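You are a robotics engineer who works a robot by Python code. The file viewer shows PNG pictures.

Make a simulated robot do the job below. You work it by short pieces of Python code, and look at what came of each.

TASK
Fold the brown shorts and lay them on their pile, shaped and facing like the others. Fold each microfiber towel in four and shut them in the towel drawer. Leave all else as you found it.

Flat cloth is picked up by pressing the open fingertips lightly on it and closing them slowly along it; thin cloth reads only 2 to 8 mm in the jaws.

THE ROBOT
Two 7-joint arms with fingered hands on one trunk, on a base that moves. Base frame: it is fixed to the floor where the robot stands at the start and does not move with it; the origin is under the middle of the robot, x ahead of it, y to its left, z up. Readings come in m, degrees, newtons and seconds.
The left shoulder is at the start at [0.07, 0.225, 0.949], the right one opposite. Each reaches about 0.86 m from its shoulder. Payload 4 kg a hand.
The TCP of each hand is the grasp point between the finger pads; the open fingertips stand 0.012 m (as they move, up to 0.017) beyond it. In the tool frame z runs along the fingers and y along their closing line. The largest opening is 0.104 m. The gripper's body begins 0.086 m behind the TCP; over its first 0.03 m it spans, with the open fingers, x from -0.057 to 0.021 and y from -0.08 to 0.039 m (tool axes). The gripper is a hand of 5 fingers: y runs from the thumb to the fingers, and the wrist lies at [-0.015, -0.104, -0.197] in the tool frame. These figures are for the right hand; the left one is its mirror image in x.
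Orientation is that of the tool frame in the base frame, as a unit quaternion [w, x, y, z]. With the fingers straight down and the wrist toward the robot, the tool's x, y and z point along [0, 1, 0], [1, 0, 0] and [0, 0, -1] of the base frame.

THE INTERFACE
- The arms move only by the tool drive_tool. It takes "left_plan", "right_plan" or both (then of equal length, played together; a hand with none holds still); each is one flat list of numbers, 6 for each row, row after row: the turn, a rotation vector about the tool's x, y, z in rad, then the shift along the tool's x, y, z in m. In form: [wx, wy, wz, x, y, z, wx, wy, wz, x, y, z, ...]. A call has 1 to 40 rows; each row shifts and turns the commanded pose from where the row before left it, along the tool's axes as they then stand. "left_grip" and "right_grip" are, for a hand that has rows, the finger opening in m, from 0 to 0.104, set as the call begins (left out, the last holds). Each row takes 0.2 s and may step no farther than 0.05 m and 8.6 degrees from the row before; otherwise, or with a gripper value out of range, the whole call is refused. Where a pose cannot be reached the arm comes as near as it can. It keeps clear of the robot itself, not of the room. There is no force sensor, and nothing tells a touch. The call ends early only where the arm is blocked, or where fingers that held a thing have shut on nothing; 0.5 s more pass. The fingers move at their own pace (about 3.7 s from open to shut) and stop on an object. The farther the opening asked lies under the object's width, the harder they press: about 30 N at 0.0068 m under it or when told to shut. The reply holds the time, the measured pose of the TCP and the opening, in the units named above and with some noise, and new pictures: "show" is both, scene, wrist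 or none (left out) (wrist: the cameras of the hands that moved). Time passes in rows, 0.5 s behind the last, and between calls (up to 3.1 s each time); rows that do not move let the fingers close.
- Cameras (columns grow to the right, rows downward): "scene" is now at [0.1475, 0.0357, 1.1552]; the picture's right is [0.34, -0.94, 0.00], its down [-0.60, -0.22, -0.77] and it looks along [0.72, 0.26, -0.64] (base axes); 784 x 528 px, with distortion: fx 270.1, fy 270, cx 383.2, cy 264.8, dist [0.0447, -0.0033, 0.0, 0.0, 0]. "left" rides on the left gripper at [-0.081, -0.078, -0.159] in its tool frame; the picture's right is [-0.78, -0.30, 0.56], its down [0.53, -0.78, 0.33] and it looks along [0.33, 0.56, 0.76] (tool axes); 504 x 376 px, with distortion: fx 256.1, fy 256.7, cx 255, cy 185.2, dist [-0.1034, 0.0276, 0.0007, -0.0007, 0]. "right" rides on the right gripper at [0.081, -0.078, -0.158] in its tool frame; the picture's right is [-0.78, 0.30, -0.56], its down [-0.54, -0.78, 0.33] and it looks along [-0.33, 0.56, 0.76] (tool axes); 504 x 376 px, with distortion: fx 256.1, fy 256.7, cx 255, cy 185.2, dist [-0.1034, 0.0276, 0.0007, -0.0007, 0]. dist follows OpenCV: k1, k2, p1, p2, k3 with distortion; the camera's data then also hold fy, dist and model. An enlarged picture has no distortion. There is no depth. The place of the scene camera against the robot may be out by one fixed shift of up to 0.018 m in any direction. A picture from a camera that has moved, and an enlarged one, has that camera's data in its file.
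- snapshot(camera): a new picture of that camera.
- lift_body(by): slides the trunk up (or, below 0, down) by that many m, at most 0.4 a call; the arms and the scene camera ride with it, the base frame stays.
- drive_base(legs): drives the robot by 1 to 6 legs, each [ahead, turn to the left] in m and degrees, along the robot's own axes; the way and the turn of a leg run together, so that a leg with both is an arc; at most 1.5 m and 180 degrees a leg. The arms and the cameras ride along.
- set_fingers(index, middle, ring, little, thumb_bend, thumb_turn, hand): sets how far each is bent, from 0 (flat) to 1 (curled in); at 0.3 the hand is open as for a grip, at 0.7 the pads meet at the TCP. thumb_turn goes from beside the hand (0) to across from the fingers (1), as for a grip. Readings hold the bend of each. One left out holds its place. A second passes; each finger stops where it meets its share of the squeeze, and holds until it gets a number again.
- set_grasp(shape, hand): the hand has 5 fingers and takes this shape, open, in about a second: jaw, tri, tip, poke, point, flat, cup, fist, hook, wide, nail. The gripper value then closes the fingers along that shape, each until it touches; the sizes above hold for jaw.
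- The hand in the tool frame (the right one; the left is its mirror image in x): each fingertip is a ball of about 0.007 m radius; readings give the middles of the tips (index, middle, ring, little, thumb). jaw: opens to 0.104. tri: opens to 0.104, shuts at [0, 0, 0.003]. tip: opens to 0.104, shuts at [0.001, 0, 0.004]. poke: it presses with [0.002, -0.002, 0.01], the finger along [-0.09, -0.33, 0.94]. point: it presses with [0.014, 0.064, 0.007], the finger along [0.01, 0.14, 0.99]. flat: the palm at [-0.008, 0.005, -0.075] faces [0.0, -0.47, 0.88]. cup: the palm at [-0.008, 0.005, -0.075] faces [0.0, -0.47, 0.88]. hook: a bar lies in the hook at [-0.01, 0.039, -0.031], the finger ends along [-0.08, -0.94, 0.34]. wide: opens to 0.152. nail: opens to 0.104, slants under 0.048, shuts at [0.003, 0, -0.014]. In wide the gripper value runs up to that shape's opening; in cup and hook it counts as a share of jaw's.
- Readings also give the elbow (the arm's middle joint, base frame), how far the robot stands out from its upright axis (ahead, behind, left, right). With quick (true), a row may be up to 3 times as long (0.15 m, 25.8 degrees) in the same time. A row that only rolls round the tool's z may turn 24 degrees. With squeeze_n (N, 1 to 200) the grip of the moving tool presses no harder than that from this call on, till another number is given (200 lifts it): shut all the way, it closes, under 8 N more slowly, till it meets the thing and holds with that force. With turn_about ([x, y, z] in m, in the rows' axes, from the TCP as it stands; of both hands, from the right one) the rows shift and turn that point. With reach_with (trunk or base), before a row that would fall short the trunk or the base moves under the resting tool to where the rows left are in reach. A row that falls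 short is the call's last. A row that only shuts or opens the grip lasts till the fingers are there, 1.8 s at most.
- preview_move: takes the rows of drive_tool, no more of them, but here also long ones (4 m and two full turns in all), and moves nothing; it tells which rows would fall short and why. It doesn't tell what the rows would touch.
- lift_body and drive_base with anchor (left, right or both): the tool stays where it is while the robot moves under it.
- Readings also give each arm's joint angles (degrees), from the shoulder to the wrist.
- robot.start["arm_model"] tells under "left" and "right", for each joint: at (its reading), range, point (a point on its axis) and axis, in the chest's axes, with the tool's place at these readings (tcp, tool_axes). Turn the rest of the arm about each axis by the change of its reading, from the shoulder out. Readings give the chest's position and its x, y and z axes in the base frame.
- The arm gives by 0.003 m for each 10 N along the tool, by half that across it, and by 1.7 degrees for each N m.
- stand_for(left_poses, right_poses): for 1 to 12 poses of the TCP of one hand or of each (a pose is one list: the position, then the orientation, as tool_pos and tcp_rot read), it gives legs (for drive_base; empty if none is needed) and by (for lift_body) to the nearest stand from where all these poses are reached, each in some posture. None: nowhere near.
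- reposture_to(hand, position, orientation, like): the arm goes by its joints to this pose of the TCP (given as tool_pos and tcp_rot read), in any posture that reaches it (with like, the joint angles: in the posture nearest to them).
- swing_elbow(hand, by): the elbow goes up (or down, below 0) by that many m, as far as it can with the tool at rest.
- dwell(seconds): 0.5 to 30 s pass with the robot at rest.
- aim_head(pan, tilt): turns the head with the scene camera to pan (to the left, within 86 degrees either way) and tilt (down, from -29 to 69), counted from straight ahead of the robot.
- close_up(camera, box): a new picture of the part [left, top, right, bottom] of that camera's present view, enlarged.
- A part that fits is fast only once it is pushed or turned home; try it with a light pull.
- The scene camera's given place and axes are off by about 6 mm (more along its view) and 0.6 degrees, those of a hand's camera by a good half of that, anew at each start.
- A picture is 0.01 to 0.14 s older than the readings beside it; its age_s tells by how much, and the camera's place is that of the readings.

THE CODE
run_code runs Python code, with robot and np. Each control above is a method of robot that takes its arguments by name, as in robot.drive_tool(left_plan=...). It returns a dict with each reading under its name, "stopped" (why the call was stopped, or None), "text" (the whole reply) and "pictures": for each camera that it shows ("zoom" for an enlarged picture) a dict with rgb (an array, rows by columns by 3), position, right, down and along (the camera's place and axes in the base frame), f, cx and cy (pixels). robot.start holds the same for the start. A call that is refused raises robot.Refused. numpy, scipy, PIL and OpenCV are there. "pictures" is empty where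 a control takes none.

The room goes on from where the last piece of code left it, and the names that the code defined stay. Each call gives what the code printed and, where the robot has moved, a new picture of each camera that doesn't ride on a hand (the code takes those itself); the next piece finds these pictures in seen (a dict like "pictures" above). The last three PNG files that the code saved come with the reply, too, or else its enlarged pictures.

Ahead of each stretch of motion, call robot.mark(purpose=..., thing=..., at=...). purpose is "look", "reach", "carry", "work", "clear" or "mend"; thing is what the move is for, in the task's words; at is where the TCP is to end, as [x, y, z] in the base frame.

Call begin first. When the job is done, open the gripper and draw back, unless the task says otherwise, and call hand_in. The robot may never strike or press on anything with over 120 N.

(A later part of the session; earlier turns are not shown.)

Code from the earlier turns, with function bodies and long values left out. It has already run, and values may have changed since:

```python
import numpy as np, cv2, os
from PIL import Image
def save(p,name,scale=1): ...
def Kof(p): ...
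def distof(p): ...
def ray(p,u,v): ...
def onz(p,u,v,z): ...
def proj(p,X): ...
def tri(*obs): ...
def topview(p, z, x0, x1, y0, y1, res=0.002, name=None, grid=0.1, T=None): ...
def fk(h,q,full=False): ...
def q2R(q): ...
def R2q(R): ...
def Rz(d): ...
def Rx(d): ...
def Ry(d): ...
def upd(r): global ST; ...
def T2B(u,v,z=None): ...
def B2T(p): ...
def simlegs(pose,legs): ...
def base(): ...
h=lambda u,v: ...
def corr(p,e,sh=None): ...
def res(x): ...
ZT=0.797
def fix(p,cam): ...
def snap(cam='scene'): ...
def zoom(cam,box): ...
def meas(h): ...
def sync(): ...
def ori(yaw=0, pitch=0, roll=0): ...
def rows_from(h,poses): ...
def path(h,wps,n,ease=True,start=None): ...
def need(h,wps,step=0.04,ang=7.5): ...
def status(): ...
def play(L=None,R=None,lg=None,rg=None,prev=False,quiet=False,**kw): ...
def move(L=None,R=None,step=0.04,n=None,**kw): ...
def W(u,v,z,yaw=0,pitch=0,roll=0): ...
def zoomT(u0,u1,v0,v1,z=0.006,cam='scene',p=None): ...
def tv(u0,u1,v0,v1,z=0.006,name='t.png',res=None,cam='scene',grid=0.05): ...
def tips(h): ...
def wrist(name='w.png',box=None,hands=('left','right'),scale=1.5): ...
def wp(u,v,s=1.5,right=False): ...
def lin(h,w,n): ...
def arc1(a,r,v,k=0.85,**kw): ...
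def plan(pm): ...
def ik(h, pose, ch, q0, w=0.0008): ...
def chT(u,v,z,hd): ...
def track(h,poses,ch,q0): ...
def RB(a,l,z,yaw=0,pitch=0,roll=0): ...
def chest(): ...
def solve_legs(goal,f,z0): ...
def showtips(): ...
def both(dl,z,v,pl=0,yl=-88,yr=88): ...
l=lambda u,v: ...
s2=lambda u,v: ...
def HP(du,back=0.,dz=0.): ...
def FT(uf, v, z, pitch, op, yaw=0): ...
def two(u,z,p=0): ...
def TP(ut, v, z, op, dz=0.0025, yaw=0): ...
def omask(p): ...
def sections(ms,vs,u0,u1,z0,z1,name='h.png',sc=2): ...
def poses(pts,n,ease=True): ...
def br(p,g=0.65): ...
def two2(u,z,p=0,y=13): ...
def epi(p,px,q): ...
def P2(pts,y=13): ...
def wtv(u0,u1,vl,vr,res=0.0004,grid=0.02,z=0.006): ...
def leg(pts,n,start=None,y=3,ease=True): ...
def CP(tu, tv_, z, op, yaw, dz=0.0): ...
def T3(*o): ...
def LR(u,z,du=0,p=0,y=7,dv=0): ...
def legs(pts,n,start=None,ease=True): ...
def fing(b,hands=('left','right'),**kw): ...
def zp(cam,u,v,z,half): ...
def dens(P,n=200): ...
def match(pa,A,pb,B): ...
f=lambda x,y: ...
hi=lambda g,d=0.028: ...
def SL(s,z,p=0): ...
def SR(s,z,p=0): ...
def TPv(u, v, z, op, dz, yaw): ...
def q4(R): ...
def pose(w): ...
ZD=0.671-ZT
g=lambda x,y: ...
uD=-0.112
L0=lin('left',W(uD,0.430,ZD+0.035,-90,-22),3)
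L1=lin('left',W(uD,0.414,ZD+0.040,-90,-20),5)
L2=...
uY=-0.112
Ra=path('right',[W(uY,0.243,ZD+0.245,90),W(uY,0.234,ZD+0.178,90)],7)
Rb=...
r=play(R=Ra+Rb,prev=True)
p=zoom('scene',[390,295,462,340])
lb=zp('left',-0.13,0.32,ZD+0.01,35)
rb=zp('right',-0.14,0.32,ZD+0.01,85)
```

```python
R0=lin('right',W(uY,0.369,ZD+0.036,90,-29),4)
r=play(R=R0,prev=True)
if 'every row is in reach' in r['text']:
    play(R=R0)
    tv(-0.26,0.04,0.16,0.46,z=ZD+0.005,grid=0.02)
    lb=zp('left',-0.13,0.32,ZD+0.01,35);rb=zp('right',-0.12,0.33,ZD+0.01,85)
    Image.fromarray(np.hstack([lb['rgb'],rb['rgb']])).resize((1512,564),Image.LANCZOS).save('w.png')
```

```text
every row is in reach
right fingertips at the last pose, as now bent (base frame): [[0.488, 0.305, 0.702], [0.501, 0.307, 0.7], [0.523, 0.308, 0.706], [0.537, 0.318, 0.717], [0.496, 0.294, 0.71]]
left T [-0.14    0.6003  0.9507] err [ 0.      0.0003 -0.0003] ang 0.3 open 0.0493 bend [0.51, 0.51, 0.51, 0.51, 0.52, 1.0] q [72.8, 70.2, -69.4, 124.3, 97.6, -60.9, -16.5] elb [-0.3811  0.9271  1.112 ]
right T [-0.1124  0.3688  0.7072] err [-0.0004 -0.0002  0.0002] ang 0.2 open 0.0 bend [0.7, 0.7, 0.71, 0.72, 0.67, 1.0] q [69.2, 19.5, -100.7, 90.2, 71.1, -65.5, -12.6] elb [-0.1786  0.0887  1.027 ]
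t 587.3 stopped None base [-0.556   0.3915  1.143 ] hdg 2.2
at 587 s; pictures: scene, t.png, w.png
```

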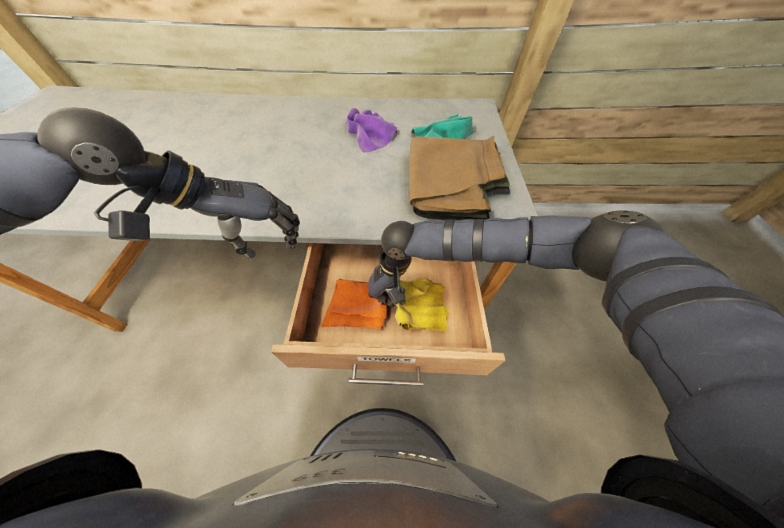

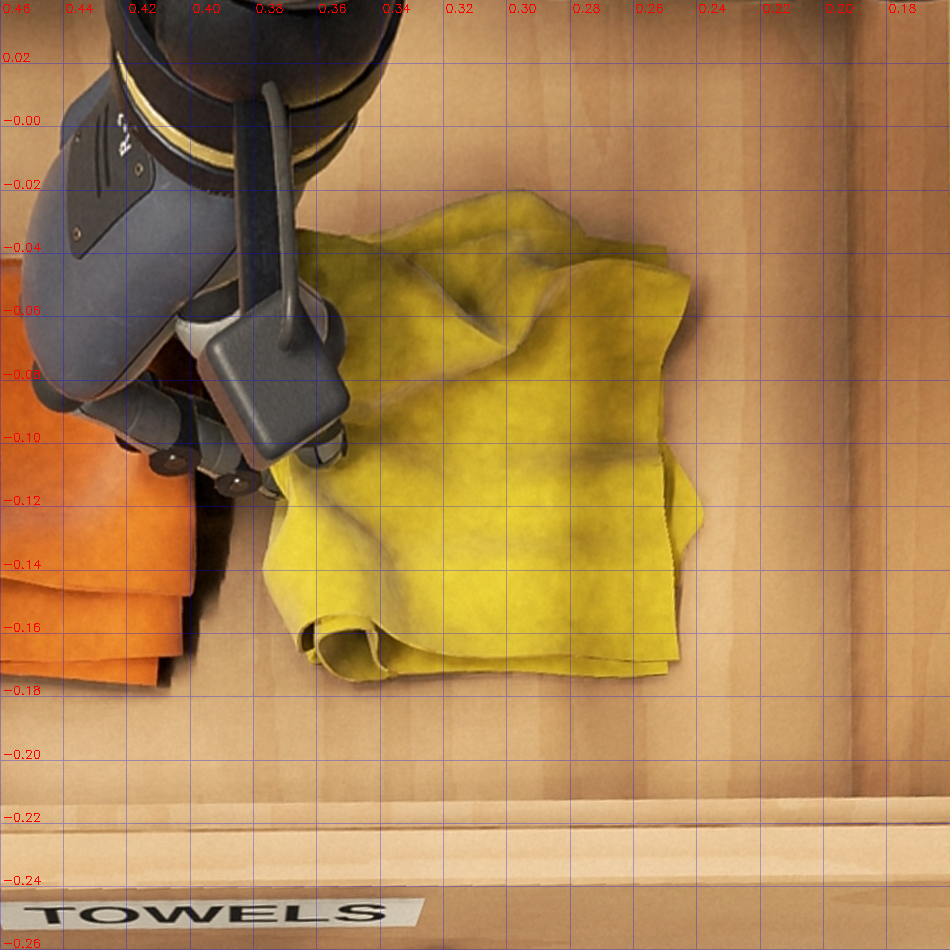

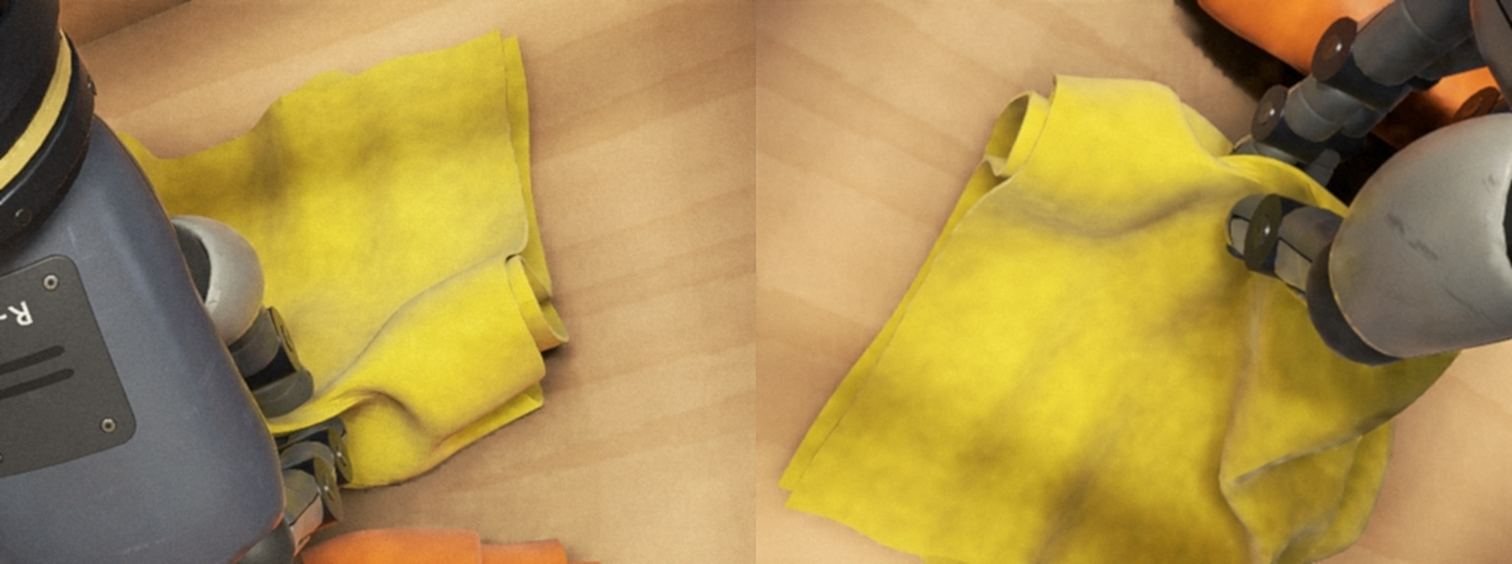

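```python
R1=lin('right',W(uY,0.378,ZD+0.050,90,-25),5)
R2=path('right',[W(uY,0.385,ZD+0.095,90,-16),W(uY-0.02,0.34,ZD+0.19,80,-4),W(-0.17,0.27,ZD+0.235,55,5)],12,start=R1[-1])
r=play(R=R1+R2,prev=True)
if 'every row is in reach' in r['text']:
    robot.mark(purpose='clear',thing='yellow microfiber towel',at=[float(x) for x in R2[-1][0]])
    play(R=R1+R2,rg=0.044)
    tv(-0.26,0.04,0.16,0.62,z=ZD+0.005,grid=0.02)
    lb=zp('left',-0.11,0.32,ZD+0.01,40);rb=zp('right',-0.11,0.32,ZD+0.01,70)
    Image.fromarray(np.hstack([lb['rgb'],rb['rgb']])).resize((1512,564),Image.LANCZOS).save('w.png')
```

```text
every row is in reach
right fingertips at the last pose, as now bent (base frame): [[0.448, 0.205, 0.903], [0.46, 0.2, 0.902], [0.477, 0.185, 0.905], [0.491, 0.179, 0.918], [0.447, 0.19, 0.903]]
left T [-0.1401  0.5999  0.9508] err [-0.0001 -0.0001 -0.0002] ang 0.3 open 0.0493 bend [0.51, 0.51, 0.51, 0.51, 0.52, 1.0] q [72.8, 70.2, -69.4, 124.3, 97.6, -60.9, -16.5] elb [-0.3811  0.9271  1.112 ]
right T [-0.1702  0.2704  0.9067] err [-0.0002  0.0004  0.0007] ang 0.3 open 0.0443 bend [0.53, 0.53, 0.53, 0.53, 0.53, 1.0] q [70.6, 69.5, -80.9, 140.5, 63.1, -49.7, 23.8] elb [-0.3381 -0.1278  1.101 ]
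t 591.2 stopped None base [-0.5561  0.3911  1.1431] hdg 2.2
at 591 s; pictures: scene, t.png, w.png
```

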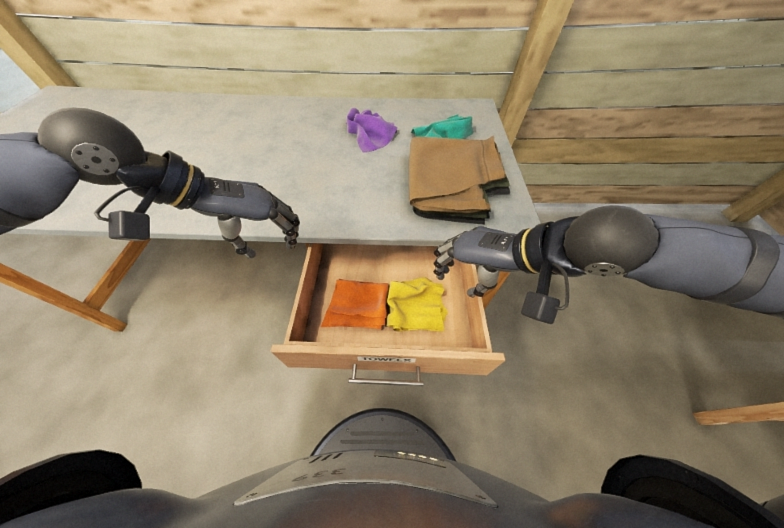

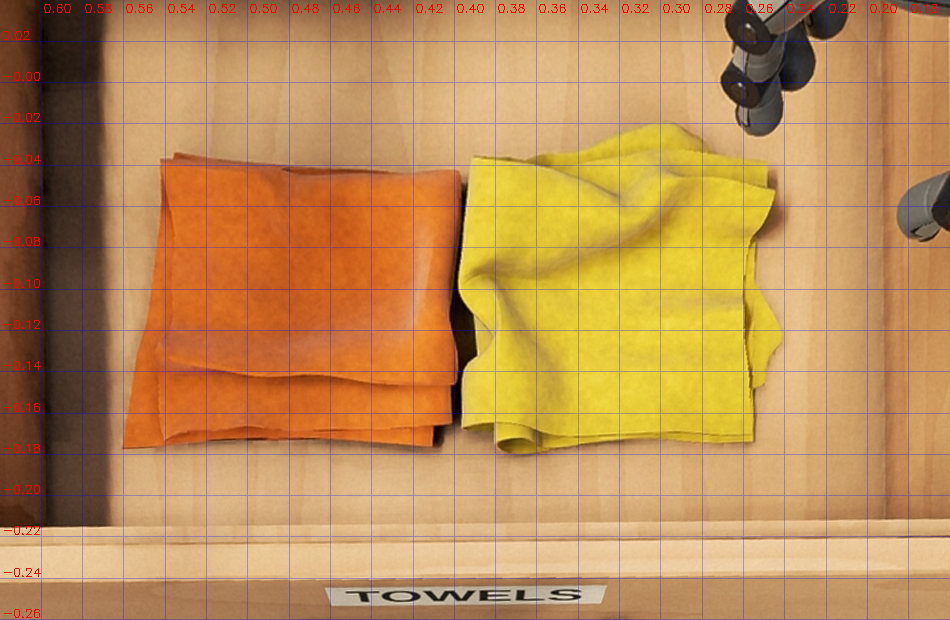

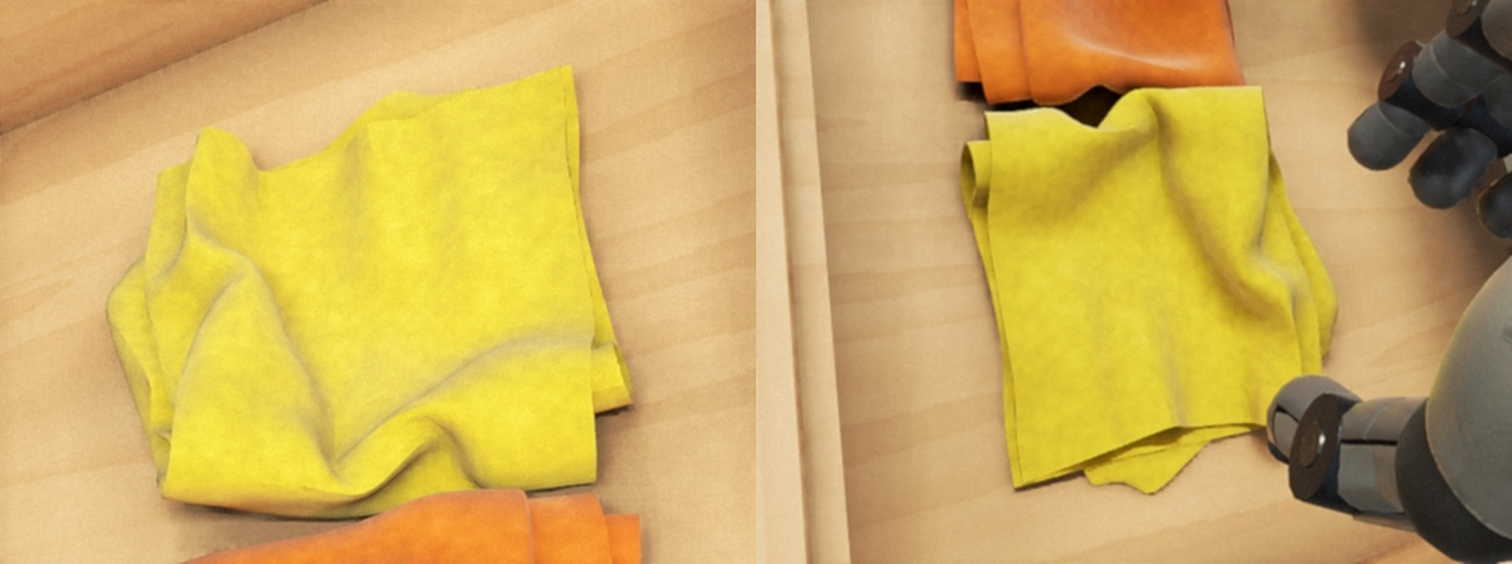

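```python
p=zoom('scene',[380,272,455,338]);Image.fromarray(p['rgb']).resize((1568,1056),Image.LANCZOS).save('s.png')
r1=zp('right',-0.135,0.255,ZD+0.005,28);r2=zp('right',-0.05,0.28,ZD+0.005,32)
Image.fromarray(np.hstack([r1['rgb'],r2['rgb']])).resize((1512,564),Image.LANCZOS).save('w.png')
l1=zp('left',-0.05,0.30,ZD+0.005,24);l2=zp('left',-0.16,0.32,ZD+0.005,24)
Image.fromarray(np.hstack([l1['rgb'],l2['rgb']])).resize((1512,564),Image.LANCZOS).save('t.png')
```

```text
at 591 s; pictures: s.png, w.png, t.png
```

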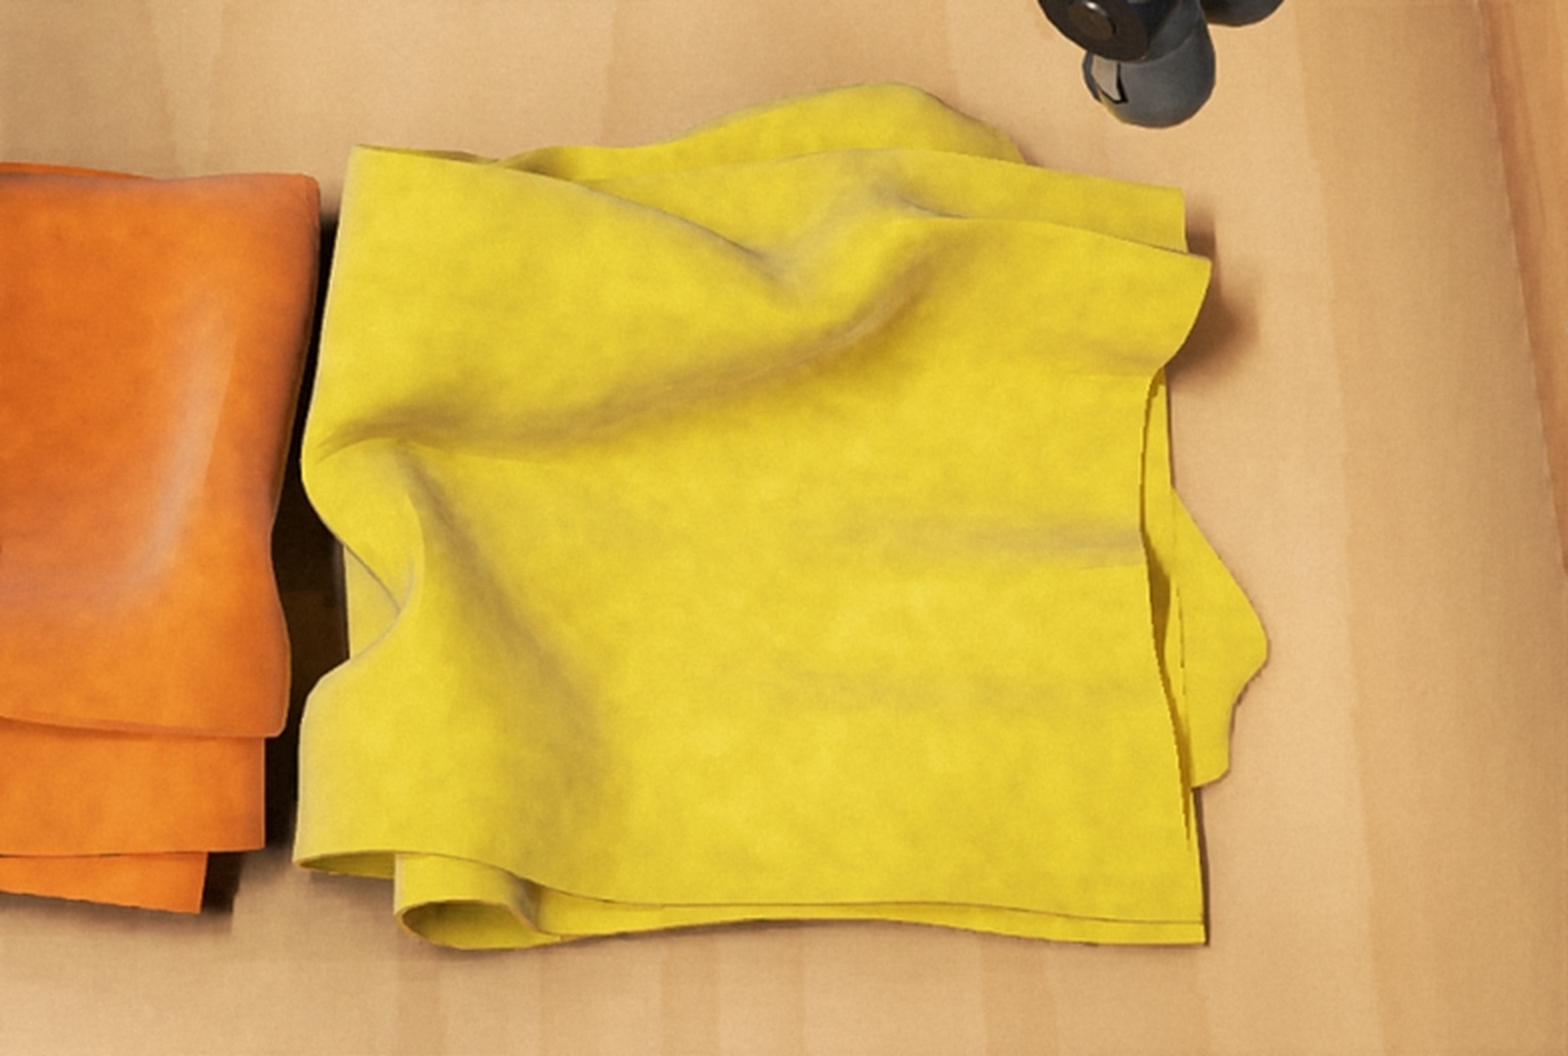

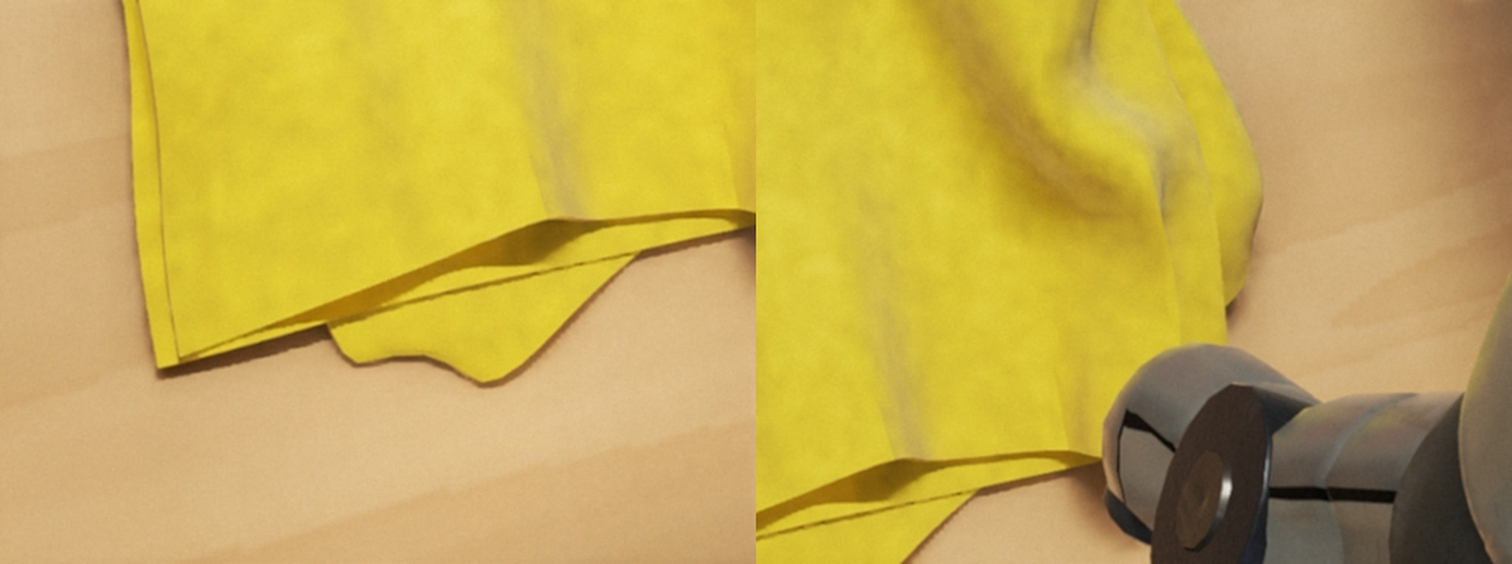

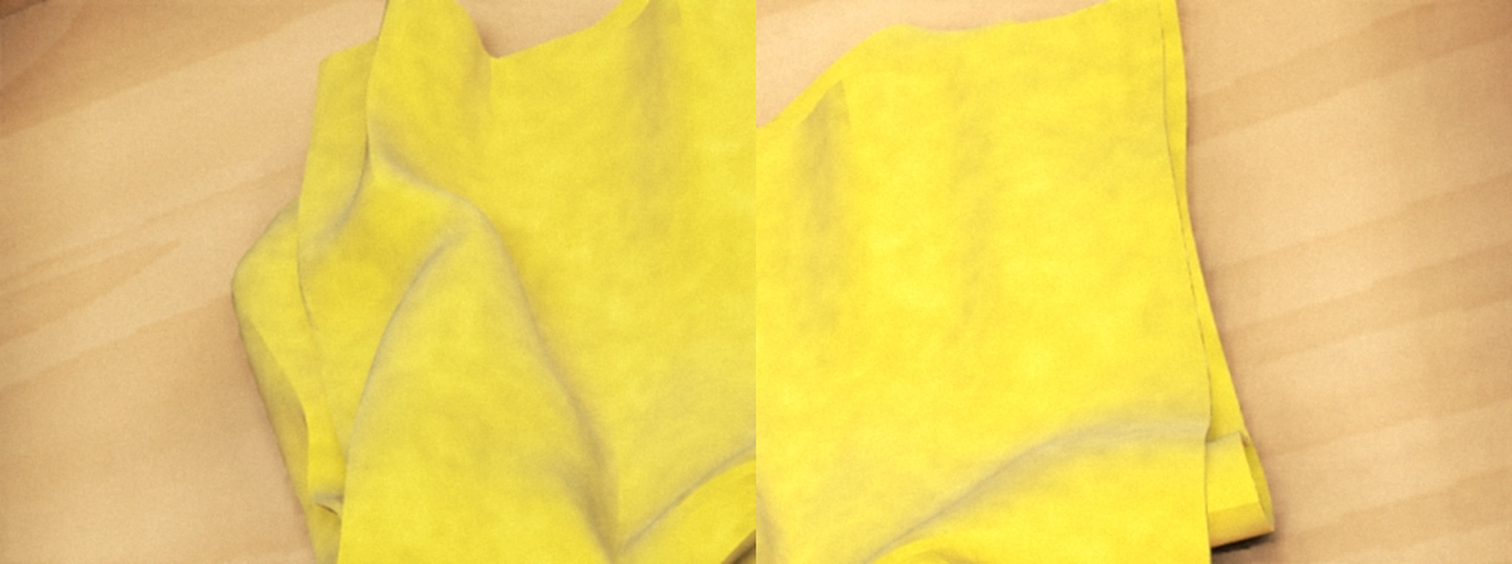

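```python
sa=zoom('scene',[378,285,418,325]);la=zp('left',-0.11,0.385,ZD+0.02,22);rb=zp('right',-0.11,0.385,ZD+0.02,30)
Image.fromarray(br(sa,0.8) if 0 else sa['rgb']).save('s.png')
Image.fromarray(np.hstack([la['rgb'],rb['rgb']])).resize((1512,564),Image.LANCZOS).save('w.png')
```

```text
at 591 s; pictures: s.png, w.png
```

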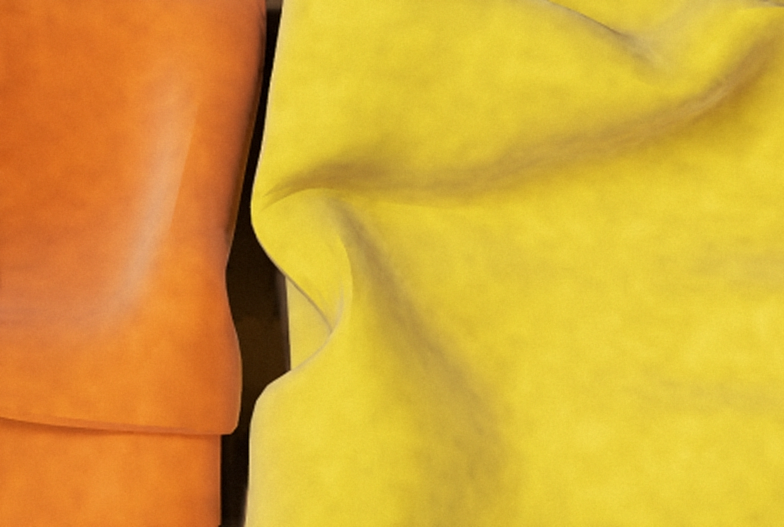

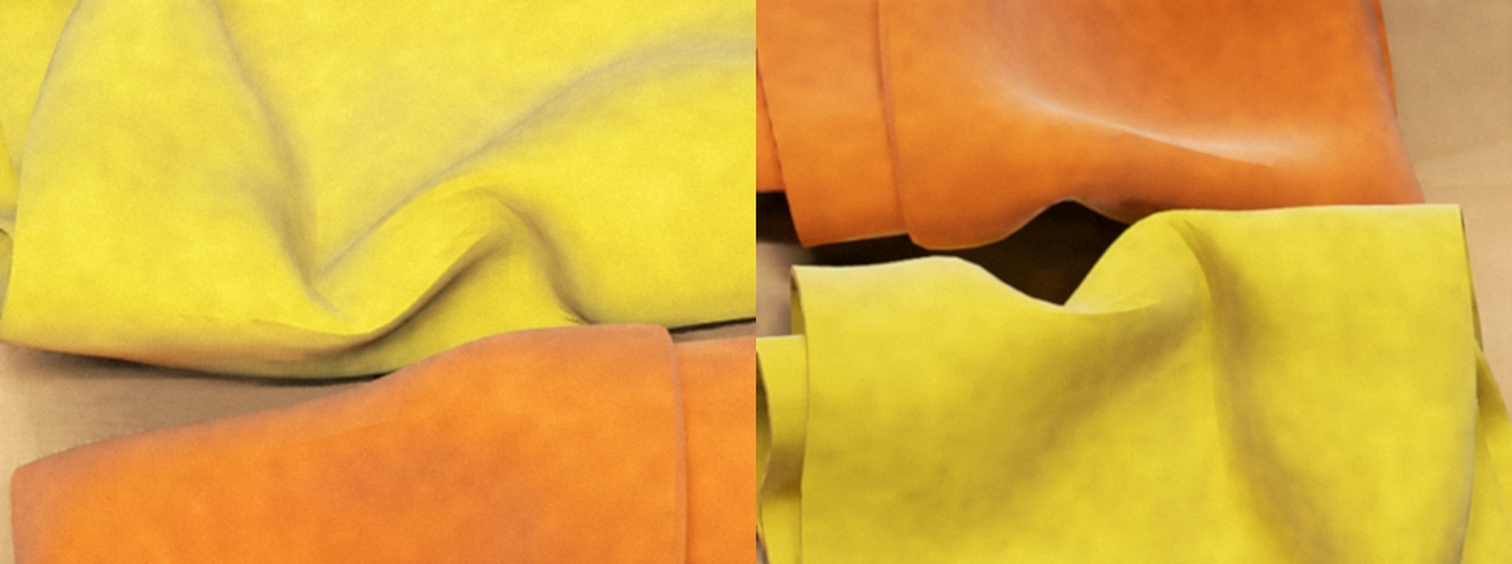

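```python
A=[f(1160,302),f(1130,309),f(1100,312),f(1066,305),f(1030,294),f(990,272),f(950,258)]
X=match(rb,A,sa,[(340,205),(350,250),(349,280),(340,315),(330,335),(300,365),(265,385),(252,420)]);X[:,2]-=ZD;print(X.round(4))
print('yellow near top',T3((rb,*f(792,267)),(sa,243,527)))
A=[f(1130,222),f(1100,208),f(1070,198),f(1030,220),f(990,244),f(920,248)]
X=match(rb,A,sa,[(263,10),(255,100),(235,230),(226,270),(235,320),(241,380),(236,432)]);X[:,2]-=ZD;print(X.round(4))
A=[f(1070,300),f(1100,255),f(1150,214),f(1200,210),f(1300,207),f(1455,205)]
X=match(rb,A,sa,[(330,330),(290,280),(258,240),(251,205),(265,110),(283,0),(290,-60)]);X[:,2]-=ZD;print(X.round(4))
```

```text
[[-0.1104  0.3793  0.0245  0.    ]
 [-0.1163  0.378   0.0248  0.    ]
 [-0.1213  0.3781  0.0238  0.    ]
 [-0.1276  0.3791  0.0248  0.    ]
 [-0.1338  0.3812  0.0251  0.    ]
 [-0.139   0.3863  0.0226  0.    ]
 [-0.1404  0.3942  0.0097  0.    ]]
yellow near top (array([-0.1639,  0.3966, -0.125 ]), array([0.0003, 0.0003]))
[[-0.1061  0.4008  0.0095  0.0001]
 [-0.1137  0.4015  0.0144  0.    ]
 [-0.1212  0.4014  0.0195  0.0001]
 [-0.1266  0.3997  0.0133  0.    ]
 [-0.1308  0.3988  0.0047  0.0001]
 [-0.143   0.3986  0.0034  0.0001]]
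[[-0.12    0.3858  0.0096  0.0001]
 [-0.1164  0.3914  0.0168  0.0001]
 [-0.1081  0.3971  0.0222  0.    ]
 [-0.0996  0.3968  0.0245  0.0001]
 [-0.0828  0.3948  0.0305  0.0001]
 [-0.0548  0.3918  0.0383  0.    ]]
at 591 s; pictures: none, as the robot has not moved
```

```python
def TD(*o):
    X,e=T3(*o);X[2]-=ZD;return X.round(4),e
lb2=zp('left',-0.11,0.32,ZD+0.01,40);rb2=zp('right',-0.11,0.32,ZD+0.01,70)
h=lambda x,y:(x/2,y/2)
print('far fold corner',TD((p,*h(358,146)),(lb2,*g(165,497)),(rb2,*f(1261,87))))
print('near fold corner',TD((p,*h(294,862)),(lb2,*g(596,482)),(rb2,*f(986,112))))
print('near end corner top',TD((p,*h(1204,941)),(lb2,*g(571,66)),(rb2,*f(1015,489))))
print('far end corner top',TD((p,*h(1210,262)),(lb2,*g(202,128))))
print('far end corner 2',TD((p,*h(1183,190)),(lb2,*g(160,171))))
print('bulge',TD((p,*h(895,84)),(lb2,*g(107,305)),(rb2,*f(1337,305))))
print('wave',TD((p,*h(800,300)),(lb2,*g(240,258)),(rb2,*f(1262,255))))
print('lower near corner',TD((p,*h(1226,778)),(rb2,*f(1090,484))))
print('lower tip',TD((p,*h(1268,655)),(rb2,*f(1150,493))))
```

```text
far fold corner (array([-0.0574,  0.3903,  0.041 ]), array([0.0008, 0.0004, 0.0012]))
near fold corner (array([-0.166 ,  0.3958,  0.0031]), array([0.0008, 0.0009, 0.0017]))
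near end corner top (array([-0.1706,  0.252 , -0.0018]), array([0.002 , 0.0008, 0.0018]))
far end corner top (array([-0.0643,  0.2492,  0.0257]), array([0.0007, 0.0007]))
far end corner 2 (array([-0.0441,  0.2502,  0.0149]), array([0.0007, 0.0007]))
bulge (array([-0.0229,  0.2953,  0.012 ]), array([0.0026, 0.0008, 0.0019]))
wave (array([-0.0802,  0.3164,  0.0413]), array([0.0042, 0.0019, 0.0057]))
lower near corner (array([-0.1378,  0.2456, -0.0146]), array([0.0005, 0.0005]))
lower tip (array([-0.1139,  0.2363, -0.017 ]), array([0.0011, 0.0011]))
at 591 s; pictures: 1281_zoom.png, 1283_zoom.png
```

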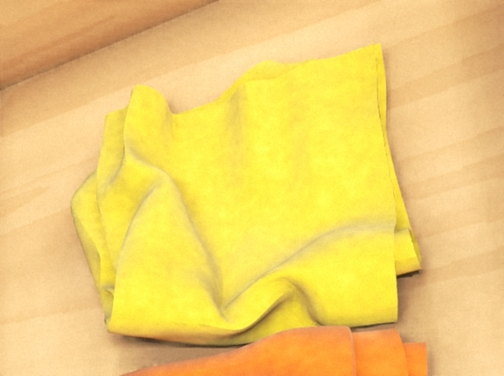

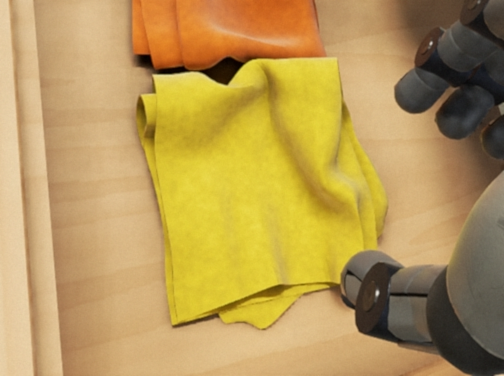

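```python
def both(uL,uR,v,z,lean=0,dzL=0,dzR=0,yL=-90,yR=90): return W(uL,v,ZD+z+dzL,yL,lean),W(uR,v,ZD+z+dzR,yR,-lean)
def seq(ws,n):
    Lp=[];Rp=[];sl=sr=None
    for (l,r_),k in zip(ws,n):
        Lp+=path('left',[l],k,ease=False,start=sl);Rp+=path('right',[r_],k,ease=False,start=sr);sl,sr=l,r_
    return Lp,Rp
for name,(uL,uR) in {'left far':(-0.07,-0.16),'right far':(-0.16,-0.07)}.items():
    ws=[both(uL,uR,0.36,0.2),both(uL,uR,0.36,0.04),both(uL,uR,0.3,0.17),both(uL,uR,0.235,0.16),both(uL,uR,0.36,0.035,15)]
    print(name);r=play(*seq(ws,[8,4,4,3,5]),prev=True)
```

```text
left far
every row is in reach
left fingertips at the last pose, as now bent (base frame): [[0.537, 0.269, 0.711], [0.554, 0.271, 0.711], [0.571, 0.274, 0.714], [0.585, 0.277, 0.727], [0.534, 0.332, 0.695]]
right fingertips at the last pose, as now bent (base frame): [[0.439, 0.314, 0.695], [0.456, 0.317, 0.695], [0.472, 0.321, 0.699], [0.486, 0.328, 0.71], [0.453, 0.259, 0.711]]
right far
every row is in reach
left fingertips at the last pose, as now bent (base frame): [[0.449, 0.256, 0.711], [0.465, 0.258, 0.711], [0.482, 0.262, 0.714], [0.496, 0.264, 0.727], [0.446, 0.319, 0.695]]
right fingertips at the last pose, as now bent (base frame): [[0.529, 0.327, 0.695], [0.545, 0.329, 0.695], [0.561, 0.333, 0.698], [0.575, 0.341, 0.709], [0.543, 0.272, 0.711]]
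at 591 s; pictures: scene
```

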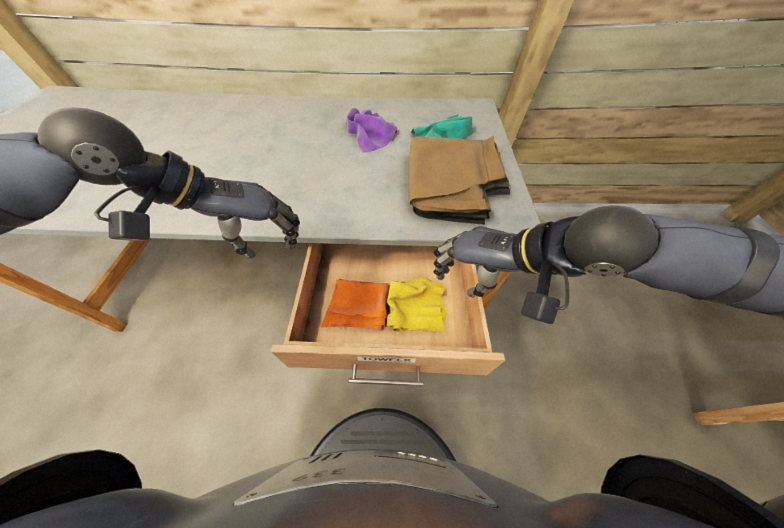

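```python
def FV(u,vf,z,pitch,op,yaw=90):
    # right hand: finger tips' middles at v=vf, undersides z over the drawer floor; thumb line at u
    R=ori(yaw,pitch);t=R@np.array([0,op/2+0.0072,0.004]);return (T2B(u,vf,ZT+ZD+z+0.007)-t,R)
a1=FV(-0.078,0.411,0.085,-20,0.038);a2=FV(-0.078,0.410,0.030,-20,0.038)
Rp=path('right',[W(-0.11,0.35,ZD+0.17,78,-10),a1,a2],13)
r=play(R=Rp,prev=True)
if 'every row is in reach' in r['text']:
    robot.mark(purpose='mend',thing='yellow microfiber towel',at=[float(x) for x in a2[0]])
    play(R=Rp,rg=0.038)
    print(np.array([B2T(t) for t in tips('right')])[[0,1,2,4]]-[0,0,ZT+ZD+.007])
    la=zp('left',-0.08,0.39,ZD+0.03,30);rb=zp('right',-0.085,0.385,ZD+0.03,70)
    Image.fromarray(np.hstack([la['rgb'],rb['rgb']])).resize((1512,564),Image.LANCZOS).save('w.png')
    sa=zoom('scene',[360,255,450,335]);Image.fromarray(sa['rgb']).save('s.png')
```

```text
every row is in reach
right fingertips at the last pose, as now bent (base frame): [[0.517, 0.352, 0.707], [0.534, 0.354, 0.707], [0.549, 0.358, 0.711], [0.563, 0.367, 0.721], [0.531, 0.298, 0.728]]
left T [-0.1399  0.6     0.9507] err [ 0.0001 -0.     -0.0003] ang 0.3 open 0.0493 bend [0.51, 0.51, 0.51, 0.51, 0.52, 1.0] q [72.8, 70.2, -69.4, 124.3, 97.6, -60.8, -16.5] elb [-0.3811  0.9271  1.112 ]
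right T [-0.0778  0.3871  0.7206] err [ 0.0002  0.0003 -0.0001] ang 0.2 open 0.0378 bend [0.56, 0.55, 0.55, 0.55, 0.56, 1.0] q [68.6, 21.0, -96.0, 85.4, 77.3, -59.3, -22.3] elb [-0.1808  0.0809  1.027 ]
t 594.1 stopped None base [-0.5559  0.3911  1.1435] hdg 2.2
[[-0.0844  0.4106  0.0292]
 [-0.0662  0.4103  0.0304]
 [-0.0501  0.4124  0.0327]
 [-0.0779  0.3602  0.0494]]
at 594 s; pictures: scene, w.png, s.png
```

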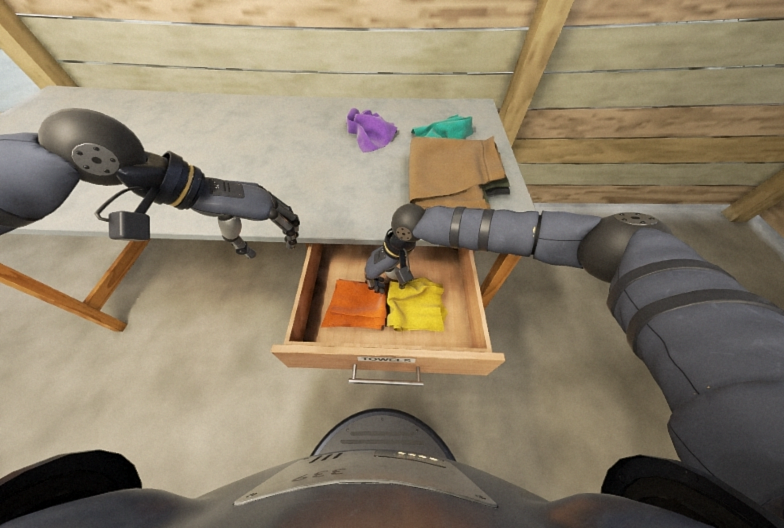

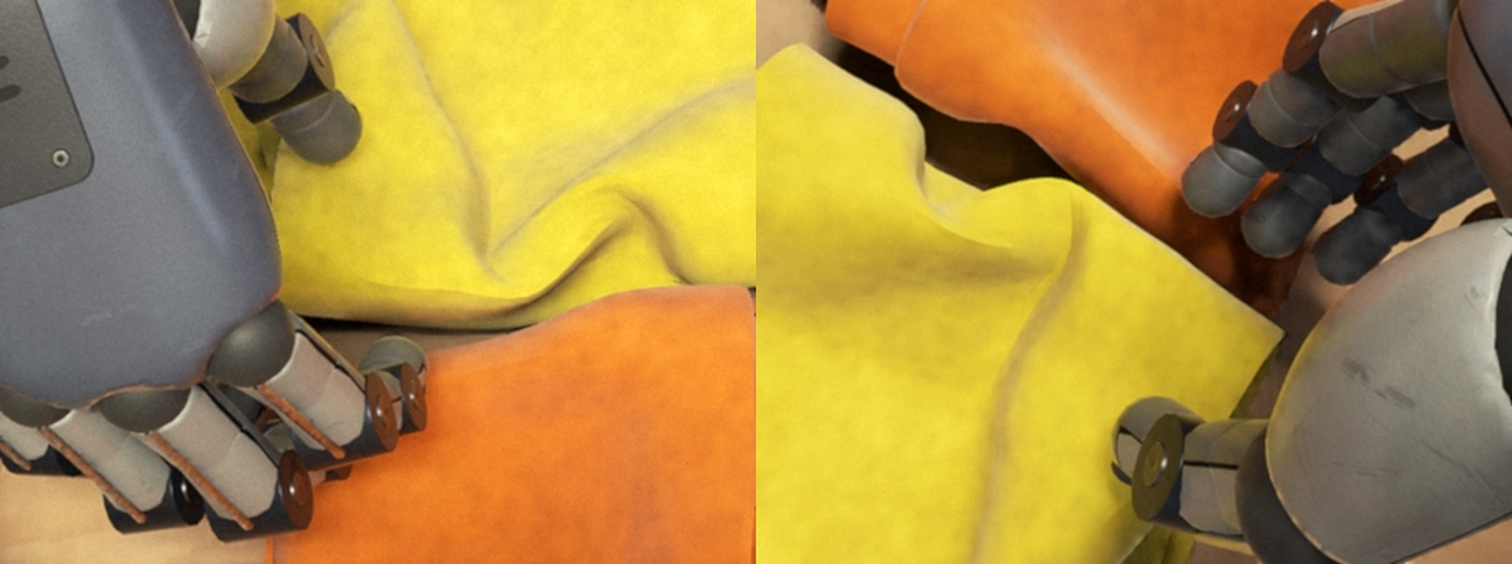

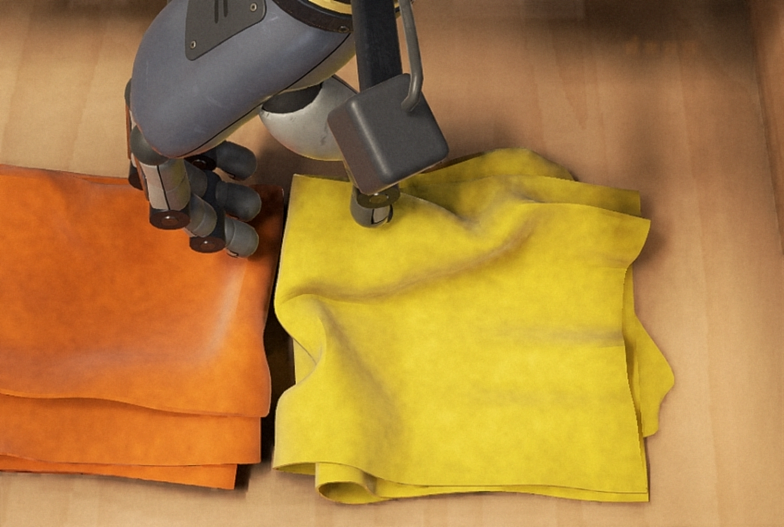

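```python
a3=FV(-0.081,0.407,0.021,-18,0.038);a4=FV(-0.081,0.396,0.015,-15,0.038)
play(R=path('right',[a3,a4],4,ease=False),quiet=True)
la=zp('left',-0.08,0.39,ZD+0.03,30);rb=zp('right',-0.085,0.385,ZD+0.03,70)
Image.fromarray(np.hstack([la['rgb'],rb['rgb']])).resize((1512,564),Image.LANCZOS).save('w.png')
sa=zoom('scene',[360,255,450,335]);Image.fromarray(sa['rgb']).save('s.png')
print(np.array([B2T(t) for t in tips('right')])[[0,1,2,4]]-[0,0,ZT+ZD+.007])
```

```text
[[-0.088   0.397   0.0148]
 [-0.0698  0.3965  0.016 ]
 [-0.0537  0.3984  0.0187]
 [-0.0815  0.345   0.0305]]
at 595 s; pictures: scene, w.png, s.png
```

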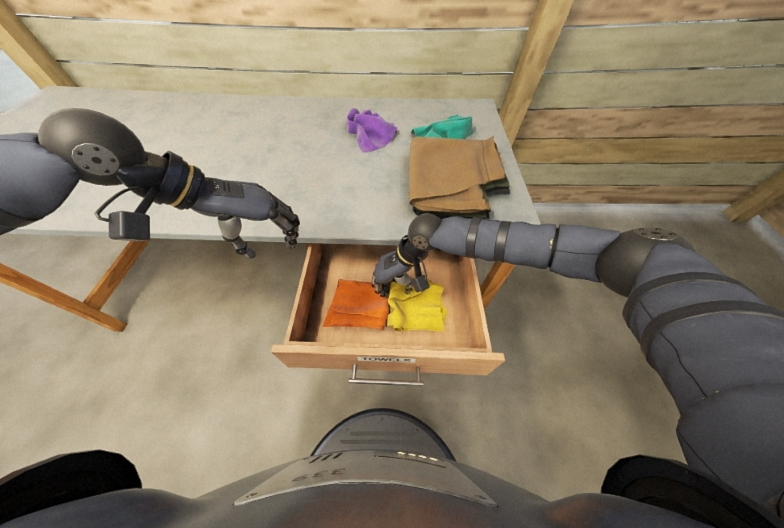

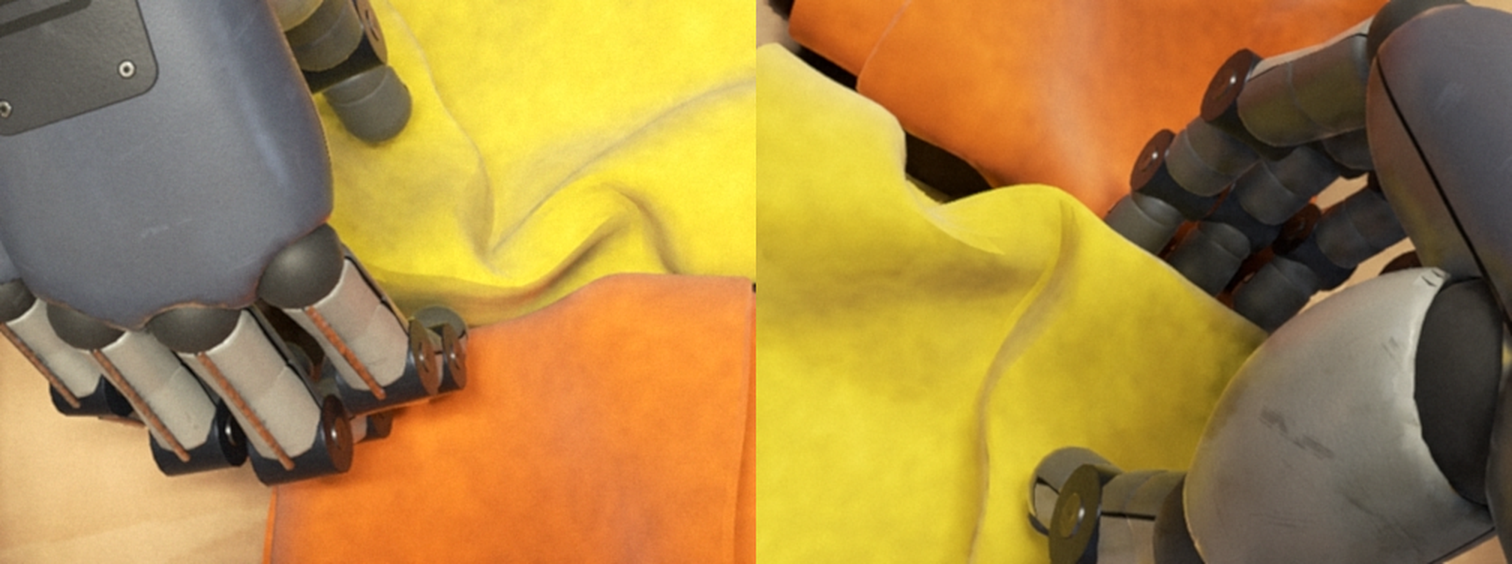

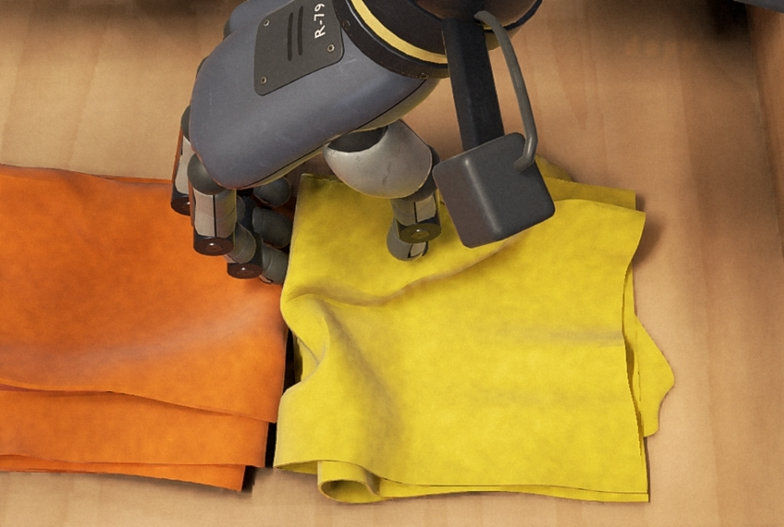

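```python
a5=W(-0.081,0.368,ZD+0.033,90,-4)
play(R=lin('right',a5,4)+[a5]*4,rg=0.002)
print(np.array([B2T(t) for t in tips('right')])[[0,1,2,4]]-[0,0,ZT+ZD+.007])
la=zp('left',-0.09,0.37,ZD+0.03,30);rb=zp('right',-0.085,0.37,ZD+0.03,70)
Image.fromarray(np.hstack([la['rgb'],rb['rgb']])).resize((1512,564),Image.LANCZOS).save('w.png')
sa=zoom('scene',[360,255,450,335]);Image.fromarray(sa['rgb']).save('s.png')
```

```text
left T [-0.1401  0.6     0.9508] err [-0.0001  0.     -0.0002] ang 0.3 open 0.0493 bend [0.51, 0.51, 0.51, 0.51, 0.52, 1.0] q [72.8, 70.2, -69.5, 124.3, 97.6, -60.8, -16.5] elb [-0.3811  0.9271  1.112 ]
right T [-0.0815  0.3684  0.7037] err [-0.0005  0.0004 -0.0003] ang 0.3 open 0.0 bend [0.68, 0.7, 0.72, 0.72, 0.7, 1.0] q [60.5, 31.6, -90.1, 88.4, 85.2, -46.3, -37.8] elb [-0.2173  0.0235  1.    ]
t 597.5 stopped None base [-0.5561  0.3911  1.1435] hdg 2.2
[[-0.0889  0.3727  0.0206]
 [-0.0712  0.3733  0.021 ]
 [-0.0548  0.3685  0.0254]
 [-0.0811  0.3595  0.0226]]
at 598 s; pictures: scene, w.png, s.png
```

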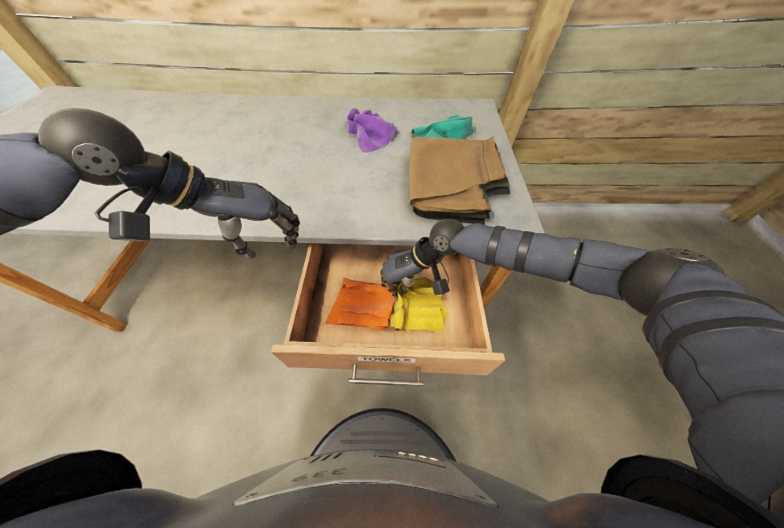

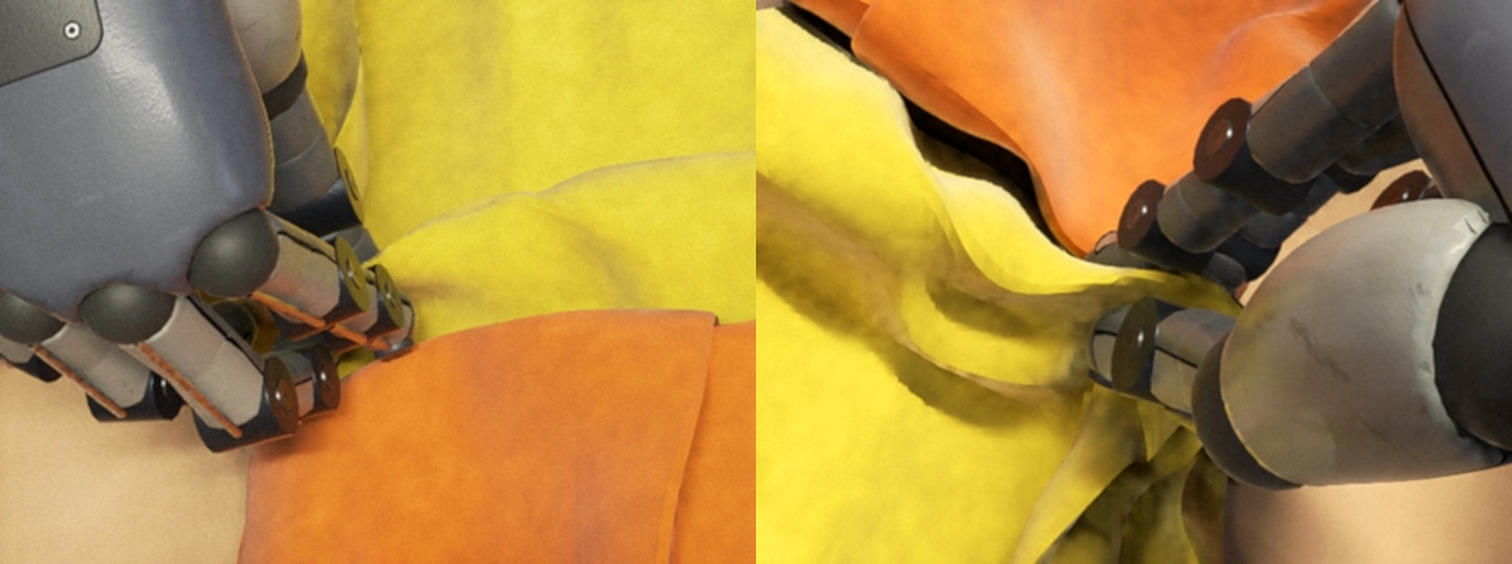

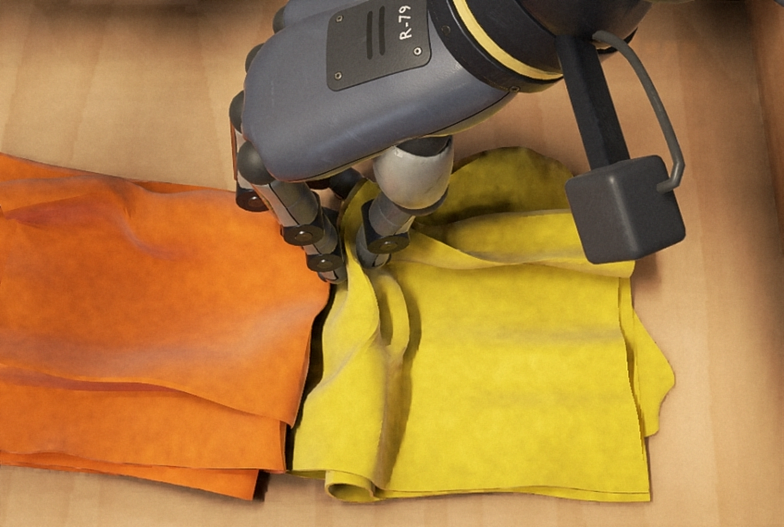

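```python
a6=W(-0.078,0.356,ZD+0.078,90,0)
move(R=[W(-0.081,0.364,ZD+0.05,90,-2),a6],n=5,quiet=True)
la=zp('left',-0.11,0.37,ZD+0.03,40);rb=zp('right',-0.11,0.36,ZD+0.04,90)
Image.fromarray(np.hstack([la['rgb'],rb['rgb']])).resize((1512,564),Image.LANCZOS).save('w.png')
sa=zoom('scene',[315,250,460,340]);Image.fromarray(sa['rgb']).resize((1568,1056),Image.LANCZOS).save('s.png')
```

```text
at 599 s; pictures: scene, w.png, s.png
```

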